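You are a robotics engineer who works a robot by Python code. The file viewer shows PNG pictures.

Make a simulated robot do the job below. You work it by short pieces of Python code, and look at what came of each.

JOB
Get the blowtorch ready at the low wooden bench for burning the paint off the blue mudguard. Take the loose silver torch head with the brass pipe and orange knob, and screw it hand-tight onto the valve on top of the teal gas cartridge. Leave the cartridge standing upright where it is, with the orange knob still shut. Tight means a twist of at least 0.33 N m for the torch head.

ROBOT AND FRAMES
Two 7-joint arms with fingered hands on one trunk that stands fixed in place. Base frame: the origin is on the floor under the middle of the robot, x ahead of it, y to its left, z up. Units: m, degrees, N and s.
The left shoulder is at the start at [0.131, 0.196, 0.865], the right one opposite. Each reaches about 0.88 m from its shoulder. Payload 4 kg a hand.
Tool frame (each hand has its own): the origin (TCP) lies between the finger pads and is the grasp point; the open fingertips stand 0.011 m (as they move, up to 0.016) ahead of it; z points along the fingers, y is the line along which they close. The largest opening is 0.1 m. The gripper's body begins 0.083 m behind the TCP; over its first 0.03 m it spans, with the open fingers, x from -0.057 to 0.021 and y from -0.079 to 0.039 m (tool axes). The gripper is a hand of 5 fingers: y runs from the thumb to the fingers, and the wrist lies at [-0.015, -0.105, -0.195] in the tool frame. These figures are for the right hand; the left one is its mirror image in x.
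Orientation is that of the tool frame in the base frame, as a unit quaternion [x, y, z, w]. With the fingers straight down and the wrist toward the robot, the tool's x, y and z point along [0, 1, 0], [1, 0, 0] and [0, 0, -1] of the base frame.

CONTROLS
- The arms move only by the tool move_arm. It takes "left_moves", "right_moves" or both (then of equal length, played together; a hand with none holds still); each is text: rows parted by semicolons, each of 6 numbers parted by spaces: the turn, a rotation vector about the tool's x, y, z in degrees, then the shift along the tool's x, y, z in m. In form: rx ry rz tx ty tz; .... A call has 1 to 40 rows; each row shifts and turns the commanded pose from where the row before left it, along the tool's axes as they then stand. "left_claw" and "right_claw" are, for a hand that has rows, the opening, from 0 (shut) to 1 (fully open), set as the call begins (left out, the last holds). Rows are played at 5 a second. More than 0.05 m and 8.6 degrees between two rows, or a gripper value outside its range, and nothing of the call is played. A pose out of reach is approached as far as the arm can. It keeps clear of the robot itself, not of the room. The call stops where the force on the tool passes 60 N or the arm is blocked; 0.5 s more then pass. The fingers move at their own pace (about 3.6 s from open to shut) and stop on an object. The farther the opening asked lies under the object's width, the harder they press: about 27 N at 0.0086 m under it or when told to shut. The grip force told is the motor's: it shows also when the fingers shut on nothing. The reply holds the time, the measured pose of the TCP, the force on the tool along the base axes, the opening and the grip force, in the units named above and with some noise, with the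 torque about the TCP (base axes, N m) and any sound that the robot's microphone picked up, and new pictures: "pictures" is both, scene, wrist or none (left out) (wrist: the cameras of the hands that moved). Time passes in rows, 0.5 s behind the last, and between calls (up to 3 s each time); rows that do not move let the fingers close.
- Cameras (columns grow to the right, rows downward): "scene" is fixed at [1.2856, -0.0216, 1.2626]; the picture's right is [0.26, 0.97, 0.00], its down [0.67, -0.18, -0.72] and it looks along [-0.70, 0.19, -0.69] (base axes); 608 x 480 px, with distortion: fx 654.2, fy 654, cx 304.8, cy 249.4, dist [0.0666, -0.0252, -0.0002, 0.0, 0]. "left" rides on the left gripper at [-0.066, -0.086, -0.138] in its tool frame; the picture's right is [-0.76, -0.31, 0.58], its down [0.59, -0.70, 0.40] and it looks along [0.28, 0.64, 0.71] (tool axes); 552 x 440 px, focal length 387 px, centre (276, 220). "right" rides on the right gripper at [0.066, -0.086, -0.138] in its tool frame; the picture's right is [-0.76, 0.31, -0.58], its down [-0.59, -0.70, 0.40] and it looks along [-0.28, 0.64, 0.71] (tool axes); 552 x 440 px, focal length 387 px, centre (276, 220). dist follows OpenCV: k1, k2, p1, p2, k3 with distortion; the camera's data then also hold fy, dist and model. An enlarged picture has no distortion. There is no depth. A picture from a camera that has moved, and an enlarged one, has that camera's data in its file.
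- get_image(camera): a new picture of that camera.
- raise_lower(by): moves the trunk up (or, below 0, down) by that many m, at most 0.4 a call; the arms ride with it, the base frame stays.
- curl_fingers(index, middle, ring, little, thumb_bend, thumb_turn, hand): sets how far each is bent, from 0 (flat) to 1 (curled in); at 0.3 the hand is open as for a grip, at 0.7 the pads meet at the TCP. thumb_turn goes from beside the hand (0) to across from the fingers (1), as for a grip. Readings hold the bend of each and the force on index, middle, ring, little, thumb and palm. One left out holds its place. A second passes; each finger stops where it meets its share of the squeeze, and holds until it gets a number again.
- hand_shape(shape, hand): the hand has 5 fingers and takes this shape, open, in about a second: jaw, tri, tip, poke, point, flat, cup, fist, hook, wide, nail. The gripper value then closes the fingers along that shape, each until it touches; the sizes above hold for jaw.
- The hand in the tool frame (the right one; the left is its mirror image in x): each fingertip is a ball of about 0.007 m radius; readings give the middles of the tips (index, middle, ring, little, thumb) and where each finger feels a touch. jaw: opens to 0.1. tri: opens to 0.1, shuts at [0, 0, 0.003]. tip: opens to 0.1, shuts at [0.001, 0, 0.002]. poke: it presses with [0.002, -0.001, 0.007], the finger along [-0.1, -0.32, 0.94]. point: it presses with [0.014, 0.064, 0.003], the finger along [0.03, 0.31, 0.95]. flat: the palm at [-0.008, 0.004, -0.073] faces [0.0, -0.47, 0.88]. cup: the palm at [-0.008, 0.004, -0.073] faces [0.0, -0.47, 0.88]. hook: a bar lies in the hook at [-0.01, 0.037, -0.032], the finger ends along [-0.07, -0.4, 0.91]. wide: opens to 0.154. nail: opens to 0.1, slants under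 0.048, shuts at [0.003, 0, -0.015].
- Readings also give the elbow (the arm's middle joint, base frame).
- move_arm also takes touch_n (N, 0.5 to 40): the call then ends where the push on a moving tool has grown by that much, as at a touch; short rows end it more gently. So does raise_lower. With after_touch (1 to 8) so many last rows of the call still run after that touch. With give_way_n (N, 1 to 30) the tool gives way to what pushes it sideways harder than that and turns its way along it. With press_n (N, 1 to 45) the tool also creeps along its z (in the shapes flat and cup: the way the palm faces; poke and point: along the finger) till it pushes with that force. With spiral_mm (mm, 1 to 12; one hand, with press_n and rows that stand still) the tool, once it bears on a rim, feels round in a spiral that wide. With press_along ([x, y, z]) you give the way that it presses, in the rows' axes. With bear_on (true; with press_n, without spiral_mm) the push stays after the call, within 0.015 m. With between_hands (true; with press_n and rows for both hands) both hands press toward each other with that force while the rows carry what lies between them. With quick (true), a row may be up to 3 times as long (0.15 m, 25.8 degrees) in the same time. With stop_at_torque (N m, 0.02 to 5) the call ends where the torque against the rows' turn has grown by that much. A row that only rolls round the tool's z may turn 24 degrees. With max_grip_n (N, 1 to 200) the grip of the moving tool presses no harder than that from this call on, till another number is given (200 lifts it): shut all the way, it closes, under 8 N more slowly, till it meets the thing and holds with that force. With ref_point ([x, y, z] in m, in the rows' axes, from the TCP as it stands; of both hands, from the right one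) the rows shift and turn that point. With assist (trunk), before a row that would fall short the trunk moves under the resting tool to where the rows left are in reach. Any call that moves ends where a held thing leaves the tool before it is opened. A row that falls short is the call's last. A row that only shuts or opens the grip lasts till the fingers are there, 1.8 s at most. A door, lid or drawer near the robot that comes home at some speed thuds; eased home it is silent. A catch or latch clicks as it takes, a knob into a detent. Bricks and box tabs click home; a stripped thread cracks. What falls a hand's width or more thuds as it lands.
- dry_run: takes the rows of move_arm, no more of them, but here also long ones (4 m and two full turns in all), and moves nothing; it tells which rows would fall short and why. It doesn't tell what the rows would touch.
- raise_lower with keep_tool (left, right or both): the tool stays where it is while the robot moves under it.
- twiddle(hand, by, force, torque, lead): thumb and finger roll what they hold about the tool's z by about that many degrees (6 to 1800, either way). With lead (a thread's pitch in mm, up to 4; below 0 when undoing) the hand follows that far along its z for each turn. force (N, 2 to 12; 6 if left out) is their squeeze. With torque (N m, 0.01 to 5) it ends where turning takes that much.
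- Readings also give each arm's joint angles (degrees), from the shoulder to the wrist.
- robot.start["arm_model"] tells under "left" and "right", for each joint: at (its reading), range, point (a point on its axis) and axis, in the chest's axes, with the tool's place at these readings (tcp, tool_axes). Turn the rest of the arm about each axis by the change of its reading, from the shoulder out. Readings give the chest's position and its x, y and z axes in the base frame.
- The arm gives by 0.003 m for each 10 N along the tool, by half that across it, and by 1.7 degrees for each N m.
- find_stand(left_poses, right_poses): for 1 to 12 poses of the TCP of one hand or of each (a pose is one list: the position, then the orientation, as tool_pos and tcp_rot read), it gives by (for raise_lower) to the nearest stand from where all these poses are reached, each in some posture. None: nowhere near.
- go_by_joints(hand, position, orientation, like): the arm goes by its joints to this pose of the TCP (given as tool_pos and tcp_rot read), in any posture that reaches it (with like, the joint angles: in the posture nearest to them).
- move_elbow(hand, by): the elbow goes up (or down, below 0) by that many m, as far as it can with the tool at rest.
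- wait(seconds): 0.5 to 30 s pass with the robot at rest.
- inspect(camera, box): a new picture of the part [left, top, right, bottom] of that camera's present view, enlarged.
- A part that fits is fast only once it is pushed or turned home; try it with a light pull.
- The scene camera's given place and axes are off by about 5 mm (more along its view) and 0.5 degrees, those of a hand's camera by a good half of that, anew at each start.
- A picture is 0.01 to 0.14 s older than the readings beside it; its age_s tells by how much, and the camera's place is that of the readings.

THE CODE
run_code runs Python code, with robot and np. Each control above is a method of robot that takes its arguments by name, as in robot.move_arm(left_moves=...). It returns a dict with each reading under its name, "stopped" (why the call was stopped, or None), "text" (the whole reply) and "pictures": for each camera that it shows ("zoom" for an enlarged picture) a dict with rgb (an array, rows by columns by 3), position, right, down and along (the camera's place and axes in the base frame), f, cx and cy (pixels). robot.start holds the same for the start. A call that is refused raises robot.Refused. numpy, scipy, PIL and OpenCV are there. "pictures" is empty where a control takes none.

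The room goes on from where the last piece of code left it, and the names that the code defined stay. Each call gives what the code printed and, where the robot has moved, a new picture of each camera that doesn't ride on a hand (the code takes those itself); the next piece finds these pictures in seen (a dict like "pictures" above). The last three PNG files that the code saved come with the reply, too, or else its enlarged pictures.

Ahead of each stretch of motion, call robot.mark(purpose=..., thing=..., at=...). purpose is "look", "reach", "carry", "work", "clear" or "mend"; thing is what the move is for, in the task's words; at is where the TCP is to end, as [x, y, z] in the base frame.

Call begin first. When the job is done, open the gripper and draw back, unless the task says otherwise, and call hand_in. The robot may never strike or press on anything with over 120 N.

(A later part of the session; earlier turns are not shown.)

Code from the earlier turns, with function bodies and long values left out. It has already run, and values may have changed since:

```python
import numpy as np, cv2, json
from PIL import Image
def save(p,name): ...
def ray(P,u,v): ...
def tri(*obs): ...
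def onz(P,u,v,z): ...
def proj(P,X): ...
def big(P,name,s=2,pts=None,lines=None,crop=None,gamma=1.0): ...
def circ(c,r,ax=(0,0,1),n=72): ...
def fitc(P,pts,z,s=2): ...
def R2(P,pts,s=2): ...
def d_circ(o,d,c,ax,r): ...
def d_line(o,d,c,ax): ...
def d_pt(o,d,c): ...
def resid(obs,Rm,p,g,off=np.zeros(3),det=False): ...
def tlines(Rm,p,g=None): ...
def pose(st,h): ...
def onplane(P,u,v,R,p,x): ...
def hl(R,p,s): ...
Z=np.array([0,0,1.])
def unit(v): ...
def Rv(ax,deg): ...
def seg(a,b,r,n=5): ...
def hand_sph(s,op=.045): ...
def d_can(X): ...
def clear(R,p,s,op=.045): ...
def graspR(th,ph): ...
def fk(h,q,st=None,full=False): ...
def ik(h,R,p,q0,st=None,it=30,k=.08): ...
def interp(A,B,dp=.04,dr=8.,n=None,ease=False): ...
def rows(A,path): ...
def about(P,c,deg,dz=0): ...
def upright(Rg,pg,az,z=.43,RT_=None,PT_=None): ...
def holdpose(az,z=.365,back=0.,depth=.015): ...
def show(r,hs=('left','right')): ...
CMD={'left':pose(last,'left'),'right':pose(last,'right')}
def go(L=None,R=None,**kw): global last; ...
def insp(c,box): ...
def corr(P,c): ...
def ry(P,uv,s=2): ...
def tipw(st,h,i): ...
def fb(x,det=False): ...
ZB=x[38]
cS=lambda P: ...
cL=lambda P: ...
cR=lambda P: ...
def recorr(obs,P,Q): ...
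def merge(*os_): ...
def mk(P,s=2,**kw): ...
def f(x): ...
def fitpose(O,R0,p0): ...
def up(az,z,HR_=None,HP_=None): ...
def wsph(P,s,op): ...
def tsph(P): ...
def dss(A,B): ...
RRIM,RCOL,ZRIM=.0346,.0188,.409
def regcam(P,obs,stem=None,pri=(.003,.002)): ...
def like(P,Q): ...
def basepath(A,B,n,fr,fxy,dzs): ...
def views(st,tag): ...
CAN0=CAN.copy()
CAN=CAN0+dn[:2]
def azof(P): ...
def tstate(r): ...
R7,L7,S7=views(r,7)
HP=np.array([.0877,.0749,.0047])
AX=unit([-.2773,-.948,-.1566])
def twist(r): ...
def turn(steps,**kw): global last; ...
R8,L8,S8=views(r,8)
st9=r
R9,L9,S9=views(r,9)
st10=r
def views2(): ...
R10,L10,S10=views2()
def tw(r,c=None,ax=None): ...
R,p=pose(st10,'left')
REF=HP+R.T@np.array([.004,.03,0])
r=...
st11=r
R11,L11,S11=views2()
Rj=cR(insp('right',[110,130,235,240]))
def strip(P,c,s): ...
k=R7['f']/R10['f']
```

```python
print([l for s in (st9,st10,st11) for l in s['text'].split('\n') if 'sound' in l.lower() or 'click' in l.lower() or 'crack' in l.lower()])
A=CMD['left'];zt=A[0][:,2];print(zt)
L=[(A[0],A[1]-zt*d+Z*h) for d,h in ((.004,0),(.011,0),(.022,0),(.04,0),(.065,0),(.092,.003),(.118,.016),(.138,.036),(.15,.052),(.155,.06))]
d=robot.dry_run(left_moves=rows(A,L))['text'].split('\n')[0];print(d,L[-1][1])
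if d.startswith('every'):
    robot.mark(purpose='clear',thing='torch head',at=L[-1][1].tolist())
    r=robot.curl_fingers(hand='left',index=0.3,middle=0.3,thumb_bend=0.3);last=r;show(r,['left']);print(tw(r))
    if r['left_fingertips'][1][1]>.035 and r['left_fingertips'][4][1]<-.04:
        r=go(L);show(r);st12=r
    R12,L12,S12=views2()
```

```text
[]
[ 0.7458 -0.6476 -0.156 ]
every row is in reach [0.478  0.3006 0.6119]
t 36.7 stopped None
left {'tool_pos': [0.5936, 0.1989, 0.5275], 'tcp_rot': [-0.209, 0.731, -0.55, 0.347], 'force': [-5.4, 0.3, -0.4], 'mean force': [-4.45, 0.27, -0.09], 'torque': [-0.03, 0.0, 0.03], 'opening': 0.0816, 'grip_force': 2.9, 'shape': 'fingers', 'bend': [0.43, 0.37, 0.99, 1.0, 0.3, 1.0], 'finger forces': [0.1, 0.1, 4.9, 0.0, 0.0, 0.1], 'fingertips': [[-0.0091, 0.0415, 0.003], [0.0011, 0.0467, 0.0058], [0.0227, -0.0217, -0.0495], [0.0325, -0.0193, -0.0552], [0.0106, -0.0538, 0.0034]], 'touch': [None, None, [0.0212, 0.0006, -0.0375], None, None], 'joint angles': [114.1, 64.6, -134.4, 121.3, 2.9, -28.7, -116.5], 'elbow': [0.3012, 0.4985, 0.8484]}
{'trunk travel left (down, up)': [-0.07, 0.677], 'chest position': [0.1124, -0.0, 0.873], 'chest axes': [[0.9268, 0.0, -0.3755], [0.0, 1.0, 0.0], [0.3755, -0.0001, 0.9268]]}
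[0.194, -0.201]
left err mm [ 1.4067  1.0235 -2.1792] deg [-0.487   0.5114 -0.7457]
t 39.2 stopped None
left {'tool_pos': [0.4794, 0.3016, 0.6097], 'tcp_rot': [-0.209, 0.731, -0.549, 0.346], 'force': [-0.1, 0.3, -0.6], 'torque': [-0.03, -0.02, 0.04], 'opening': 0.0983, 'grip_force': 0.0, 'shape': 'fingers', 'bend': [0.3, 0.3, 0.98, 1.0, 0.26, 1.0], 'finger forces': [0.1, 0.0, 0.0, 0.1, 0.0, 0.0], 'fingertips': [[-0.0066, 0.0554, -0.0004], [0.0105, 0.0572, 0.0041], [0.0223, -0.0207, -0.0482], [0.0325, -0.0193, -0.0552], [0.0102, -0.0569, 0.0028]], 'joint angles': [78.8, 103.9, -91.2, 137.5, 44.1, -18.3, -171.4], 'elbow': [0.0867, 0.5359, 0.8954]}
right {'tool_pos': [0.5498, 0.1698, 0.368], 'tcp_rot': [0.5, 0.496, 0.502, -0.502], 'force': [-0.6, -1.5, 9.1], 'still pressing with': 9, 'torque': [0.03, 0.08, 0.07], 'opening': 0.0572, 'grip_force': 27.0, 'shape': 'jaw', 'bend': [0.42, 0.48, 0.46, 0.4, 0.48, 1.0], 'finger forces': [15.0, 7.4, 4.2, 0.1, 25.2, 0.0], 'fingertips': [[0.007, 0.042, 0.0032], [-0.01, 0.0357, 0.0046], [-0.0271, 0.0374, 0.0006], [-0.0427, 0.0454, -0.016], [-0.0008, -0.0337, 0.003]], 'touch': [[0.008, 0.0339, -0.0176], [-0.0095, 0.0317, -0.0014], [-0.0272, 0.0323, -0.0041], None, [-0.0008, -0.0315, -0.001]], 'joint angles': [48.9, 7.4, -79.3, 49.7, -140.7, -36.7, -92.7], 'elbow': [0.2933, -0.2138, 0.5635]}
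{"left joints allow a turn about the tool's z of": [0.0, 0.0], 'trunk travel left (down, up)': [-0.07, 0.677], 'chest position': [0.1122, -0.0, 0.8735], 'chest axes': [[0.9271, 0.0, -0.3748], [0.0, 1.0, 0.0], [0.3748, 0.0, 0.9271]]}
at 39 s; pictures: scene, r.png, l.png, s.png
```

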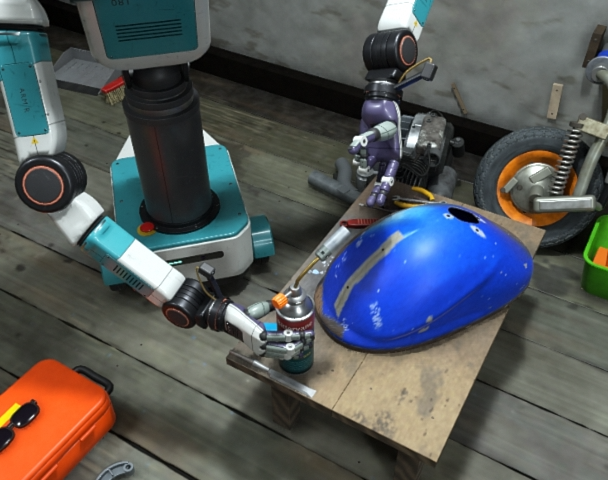

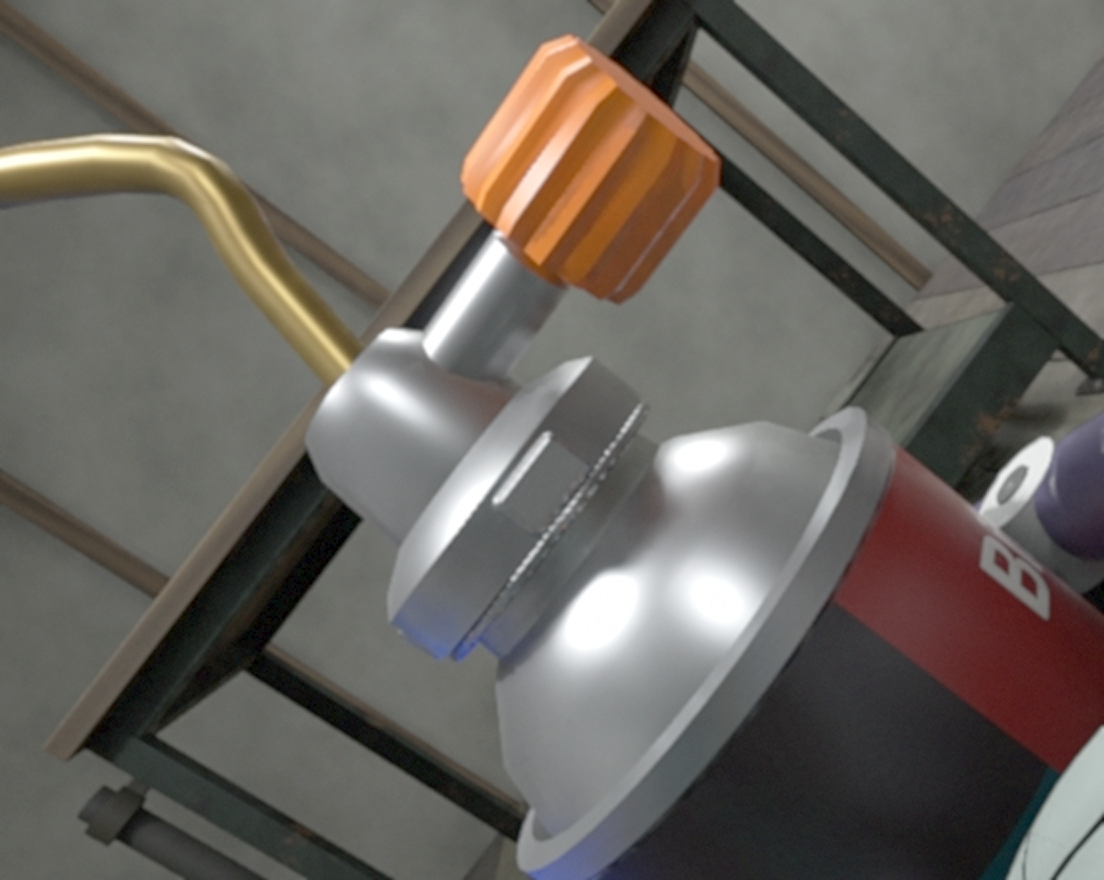

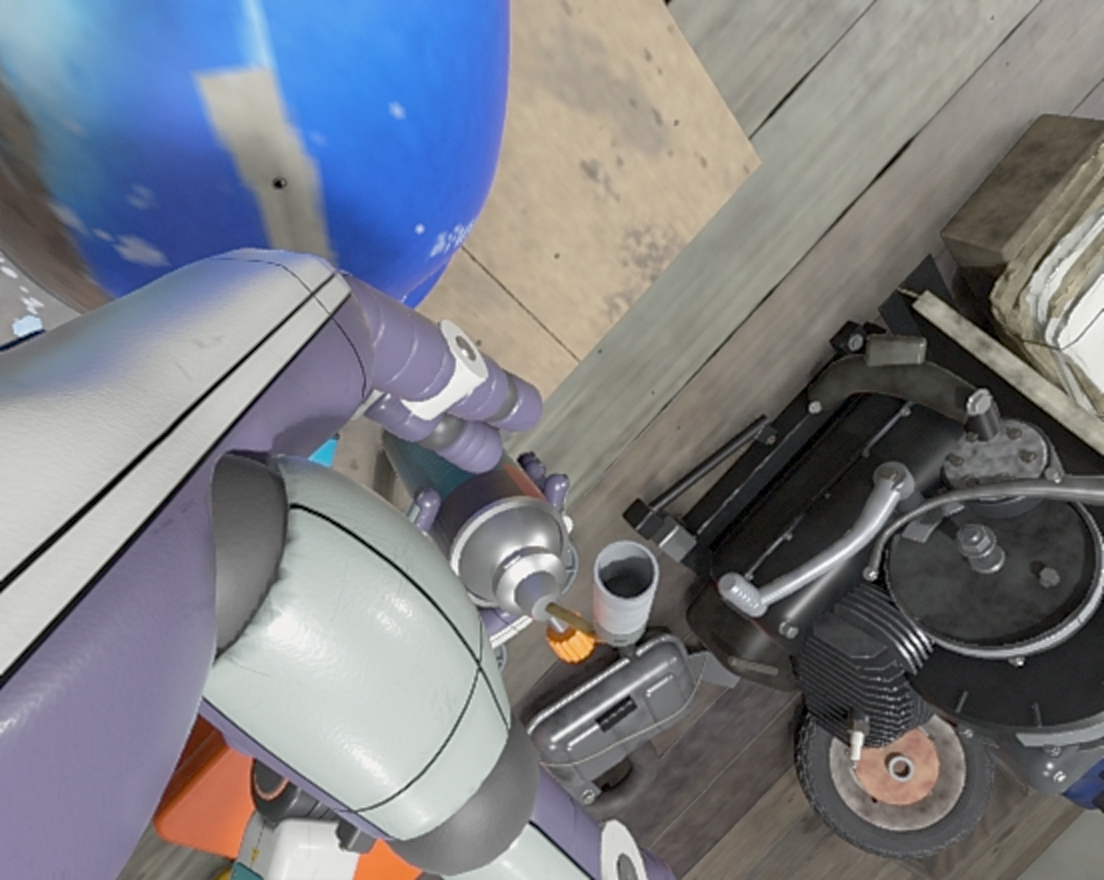

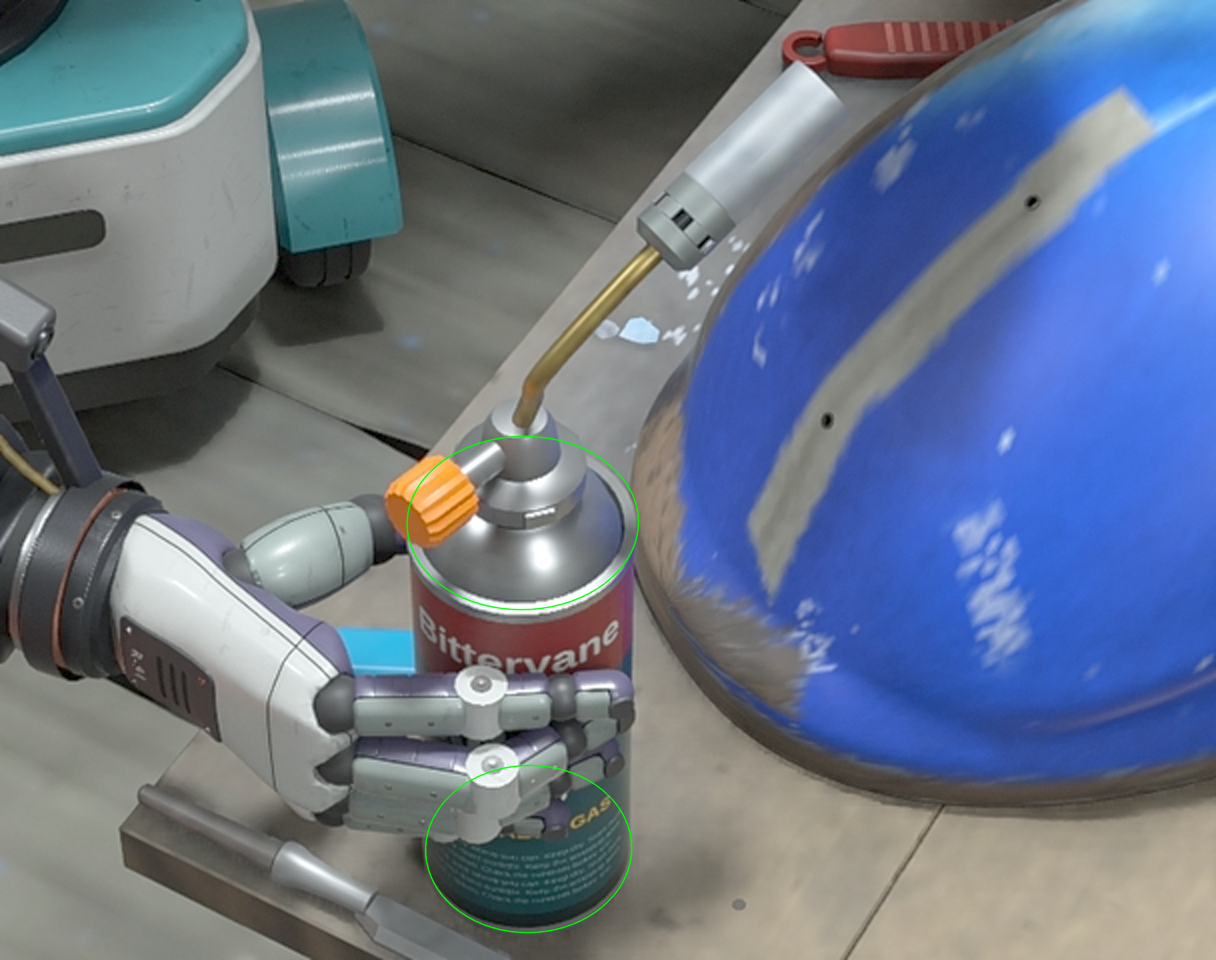

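```python
CMD['right']=pose(st12,'right');A=CMD['right'];zt=A[0][:,2]
Rr_=[(A[0],A[1]-zt*d+Z*h) for d,h in ((.006,0),(.02,0),(.042,0),(.07,.002),(.098,.012),(.12,.028),(.133,.042),(.138,.048))]
d=robot.dry_run(right_moves=rows(A,Rr_))['text'].split('\n')[0];print(d)
robot.mark(purpose='clear',thing='gas cartridge',at=Rr_[-1][1].tolist())
r=go(None,[A],right_claw=1.0);show(r,['right'])
if d.startswith('every') and r['right_opening']>.088 and max(r['right_finger forces'])<.5:
    r=go(None,Rr_);show(r,['right'])
can=[circ(np.r_[CAN0,z],rr) for z,rr in ((ZRIM,RRIM),(ZB,.0338))]
big(cS(insp('scene',[220,215,400,385])),'s.png',2,gamma=.7,lines=can)
Rf=cR(robot.get_image(camera='right')['pictures']['right']);u,v=proj(Rf,np.r_[CAN0,.435])[0];print(u,v)
big(insp('right',[max(0,int(u-70)),int(v-56),max(0,int(u-70))+140,int(v+56)]),'r.png',2,gamma=.6)
```

```text
every row is in reach
right err mm [ 0.  -0.6 -3.3] deg [-0.5155  0.1733 -0.0557]
t 40.9 stopped None
right {'tool_pos': [0.5498, 0.1692, 0.3647], 'tcp_rot': [0.503, 0.497, 0.499, -0.5], 'force': [0.3, -0.3, -0.6], 'mean force': [0.25, 0.14, 2.43], 'torque': [-0.01, 0.01, 0.04], 'opening': 0.0994, 'grip_force': 0.0, 'shape': 'jaw', 'bend': [0.3, 0.3, 0.3, 0.31, 0.28, 0.98], 'finger forces': [0.0, 0.1, 0.0, 0.0, 0.1, 0.0], 'fingertips': [[0.0062, 0.0559, 0.0007], [-0.0114, 0.0572, 0.0037], [-0.0268, 0.0572, 0.0005], [-0.0428, 0.053, -0.021], [0.0001, -0.0578, 0.0032]], 'joint angles': [48.8, 7.2, -79.4, 49.1, -140.8, -36.7, -92.8], 'elbow': [0.2918, -0.2085, 0.5615]}
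{"right joints allow a turn about the tool's z of": [130.0, -20.0], 'trunk travel left (down, up)': [-0.07, 0.677], 'chest position': [0.1127, 0.0001, 0.8733], 'chest axes': [[0.9268, -0.0001, -0.3755], [0.0, 1.0, -0.0002], [0.3755, 0.0001, 0.9268]]}
right err mm [-0.1458  1.2945 -2.8971] deg [-0.5155  0.1733 -0.0557]
t 43.0 stopped None
right {'tool_pos': [0.5491, 0.0331, 0.412], 'tcp_rot': [0.503, 0.497, 0.499, -0.5], 'force': [-0.1, 0.2, -0.3], 'torque': [0.02, -0.04, -0.02], 'opening': 0.0996, 'grip_force': 0.0, 'shape': 'jaw', 'bend': [0.3, 0.3, 0.3, 0.31, 0.28, 0.98], 'finger forces': [0.0, 0.1, 0.0, 0.0, 0.1, 0.0], 'fingertips': [[0.0062, 0.0559, 0.0007], [-0.0114, 0.0572, 0.0037], [-0.0272, 0.0579, 0.0006], [-0.0428, 0.053, -0.021], [0.0001, -0.0578, 0.0032]], 'joint angles': [49.0, 31.7, -78.4, 74.8, -138.9, -33.4, -90.5], 'elbow': [0.2793, -0.3515, 0.594]}
{"right joints allow a turn about the tool's z of": [80.0, -50.0], 'trunk travel left (down, up)': [-0.07, 0.677], 'chest position': [0.1127, 0.0001, 0.8733], 'chest axes': [[0.9268, 0.0, -0.3755], [0.0, 1.0, -0.0001], [0.3755, 0.0001, 0.9268]]}
137.39420584417599 322.71413171626415
at 43 s; pictures: scene, s.png, r.png
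```

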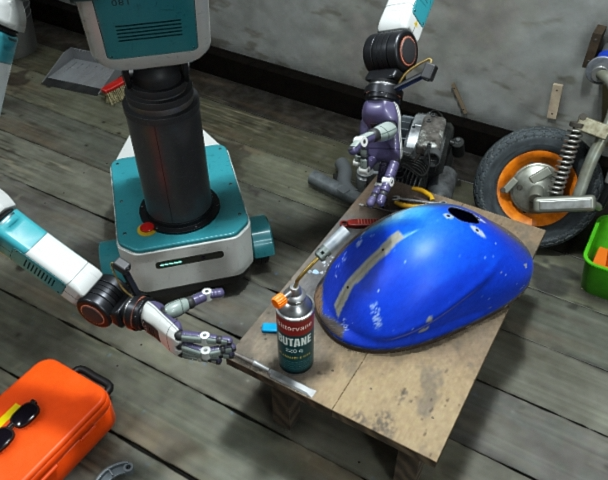

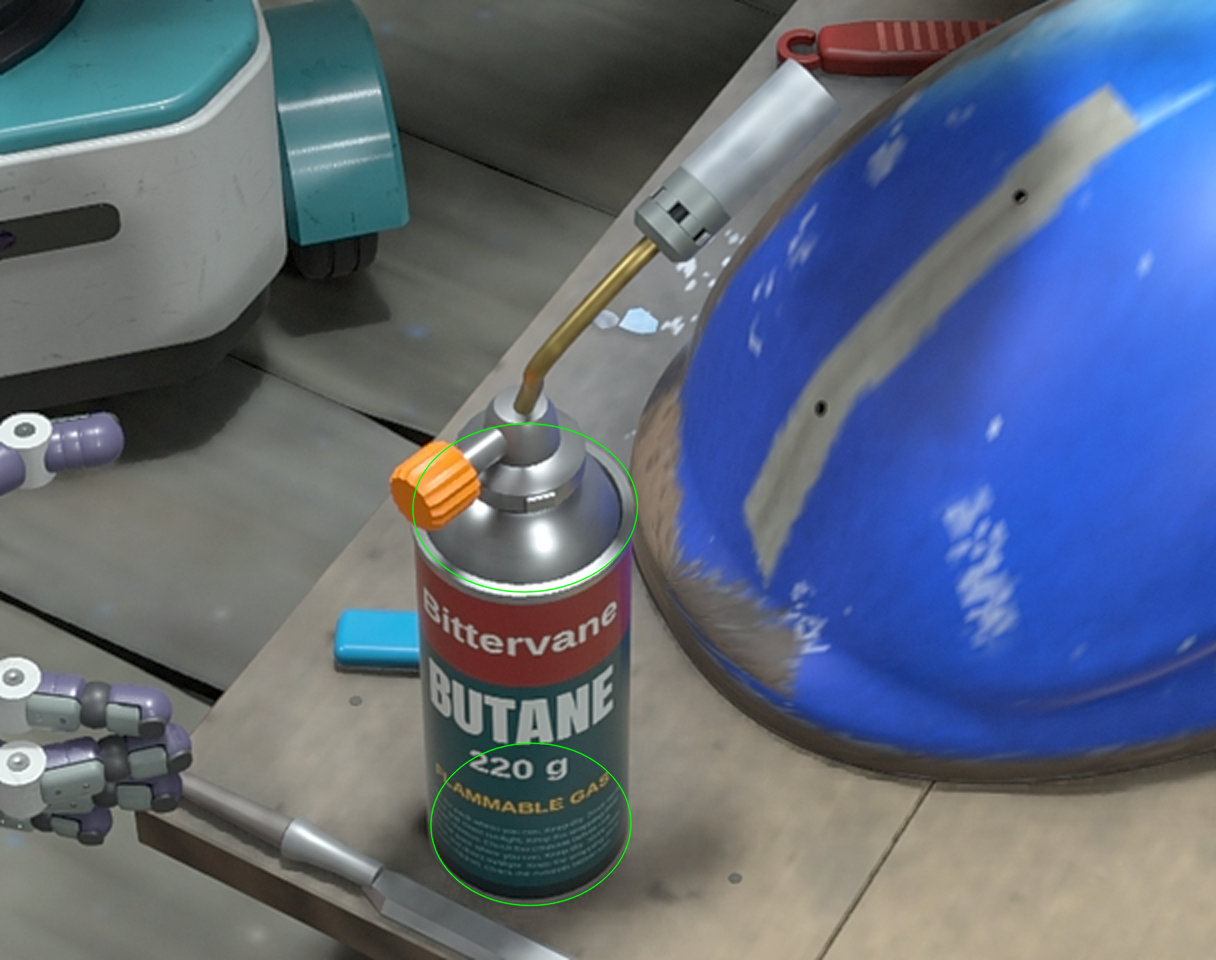

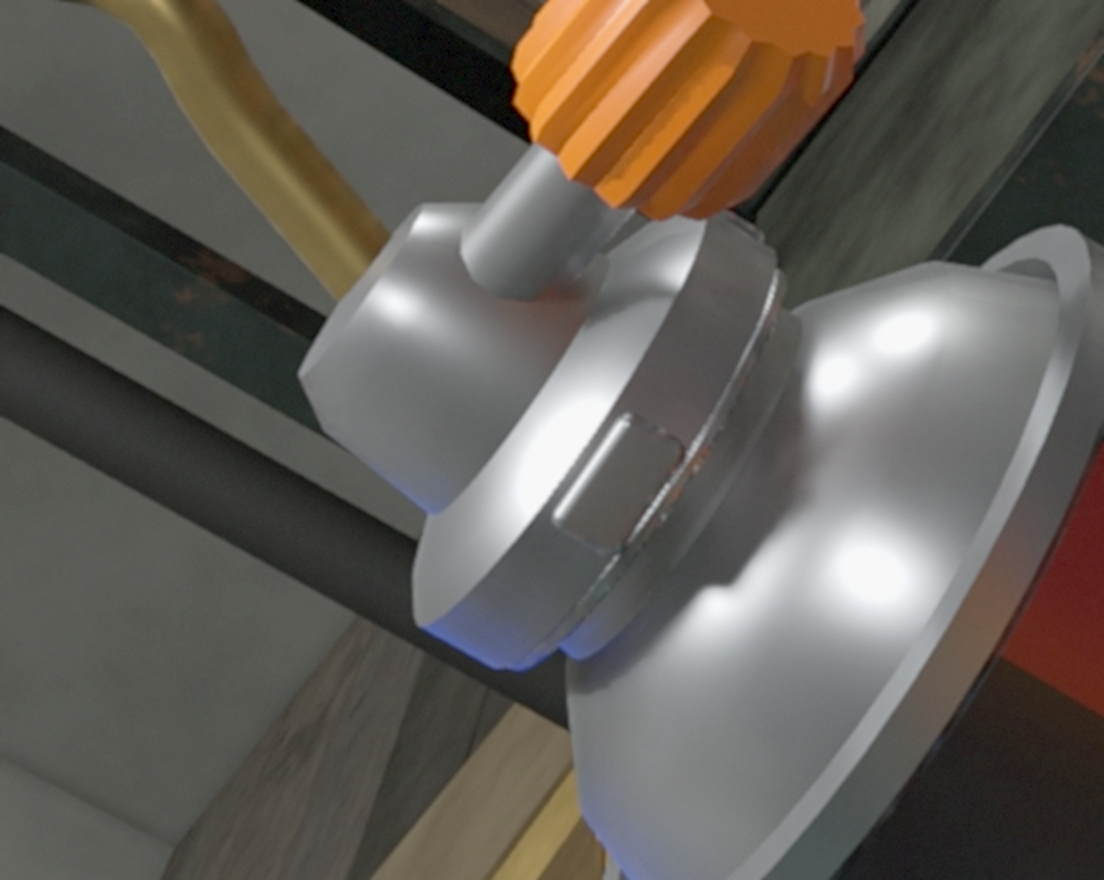

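Request:
hand_in()

```text
Handed in.
```

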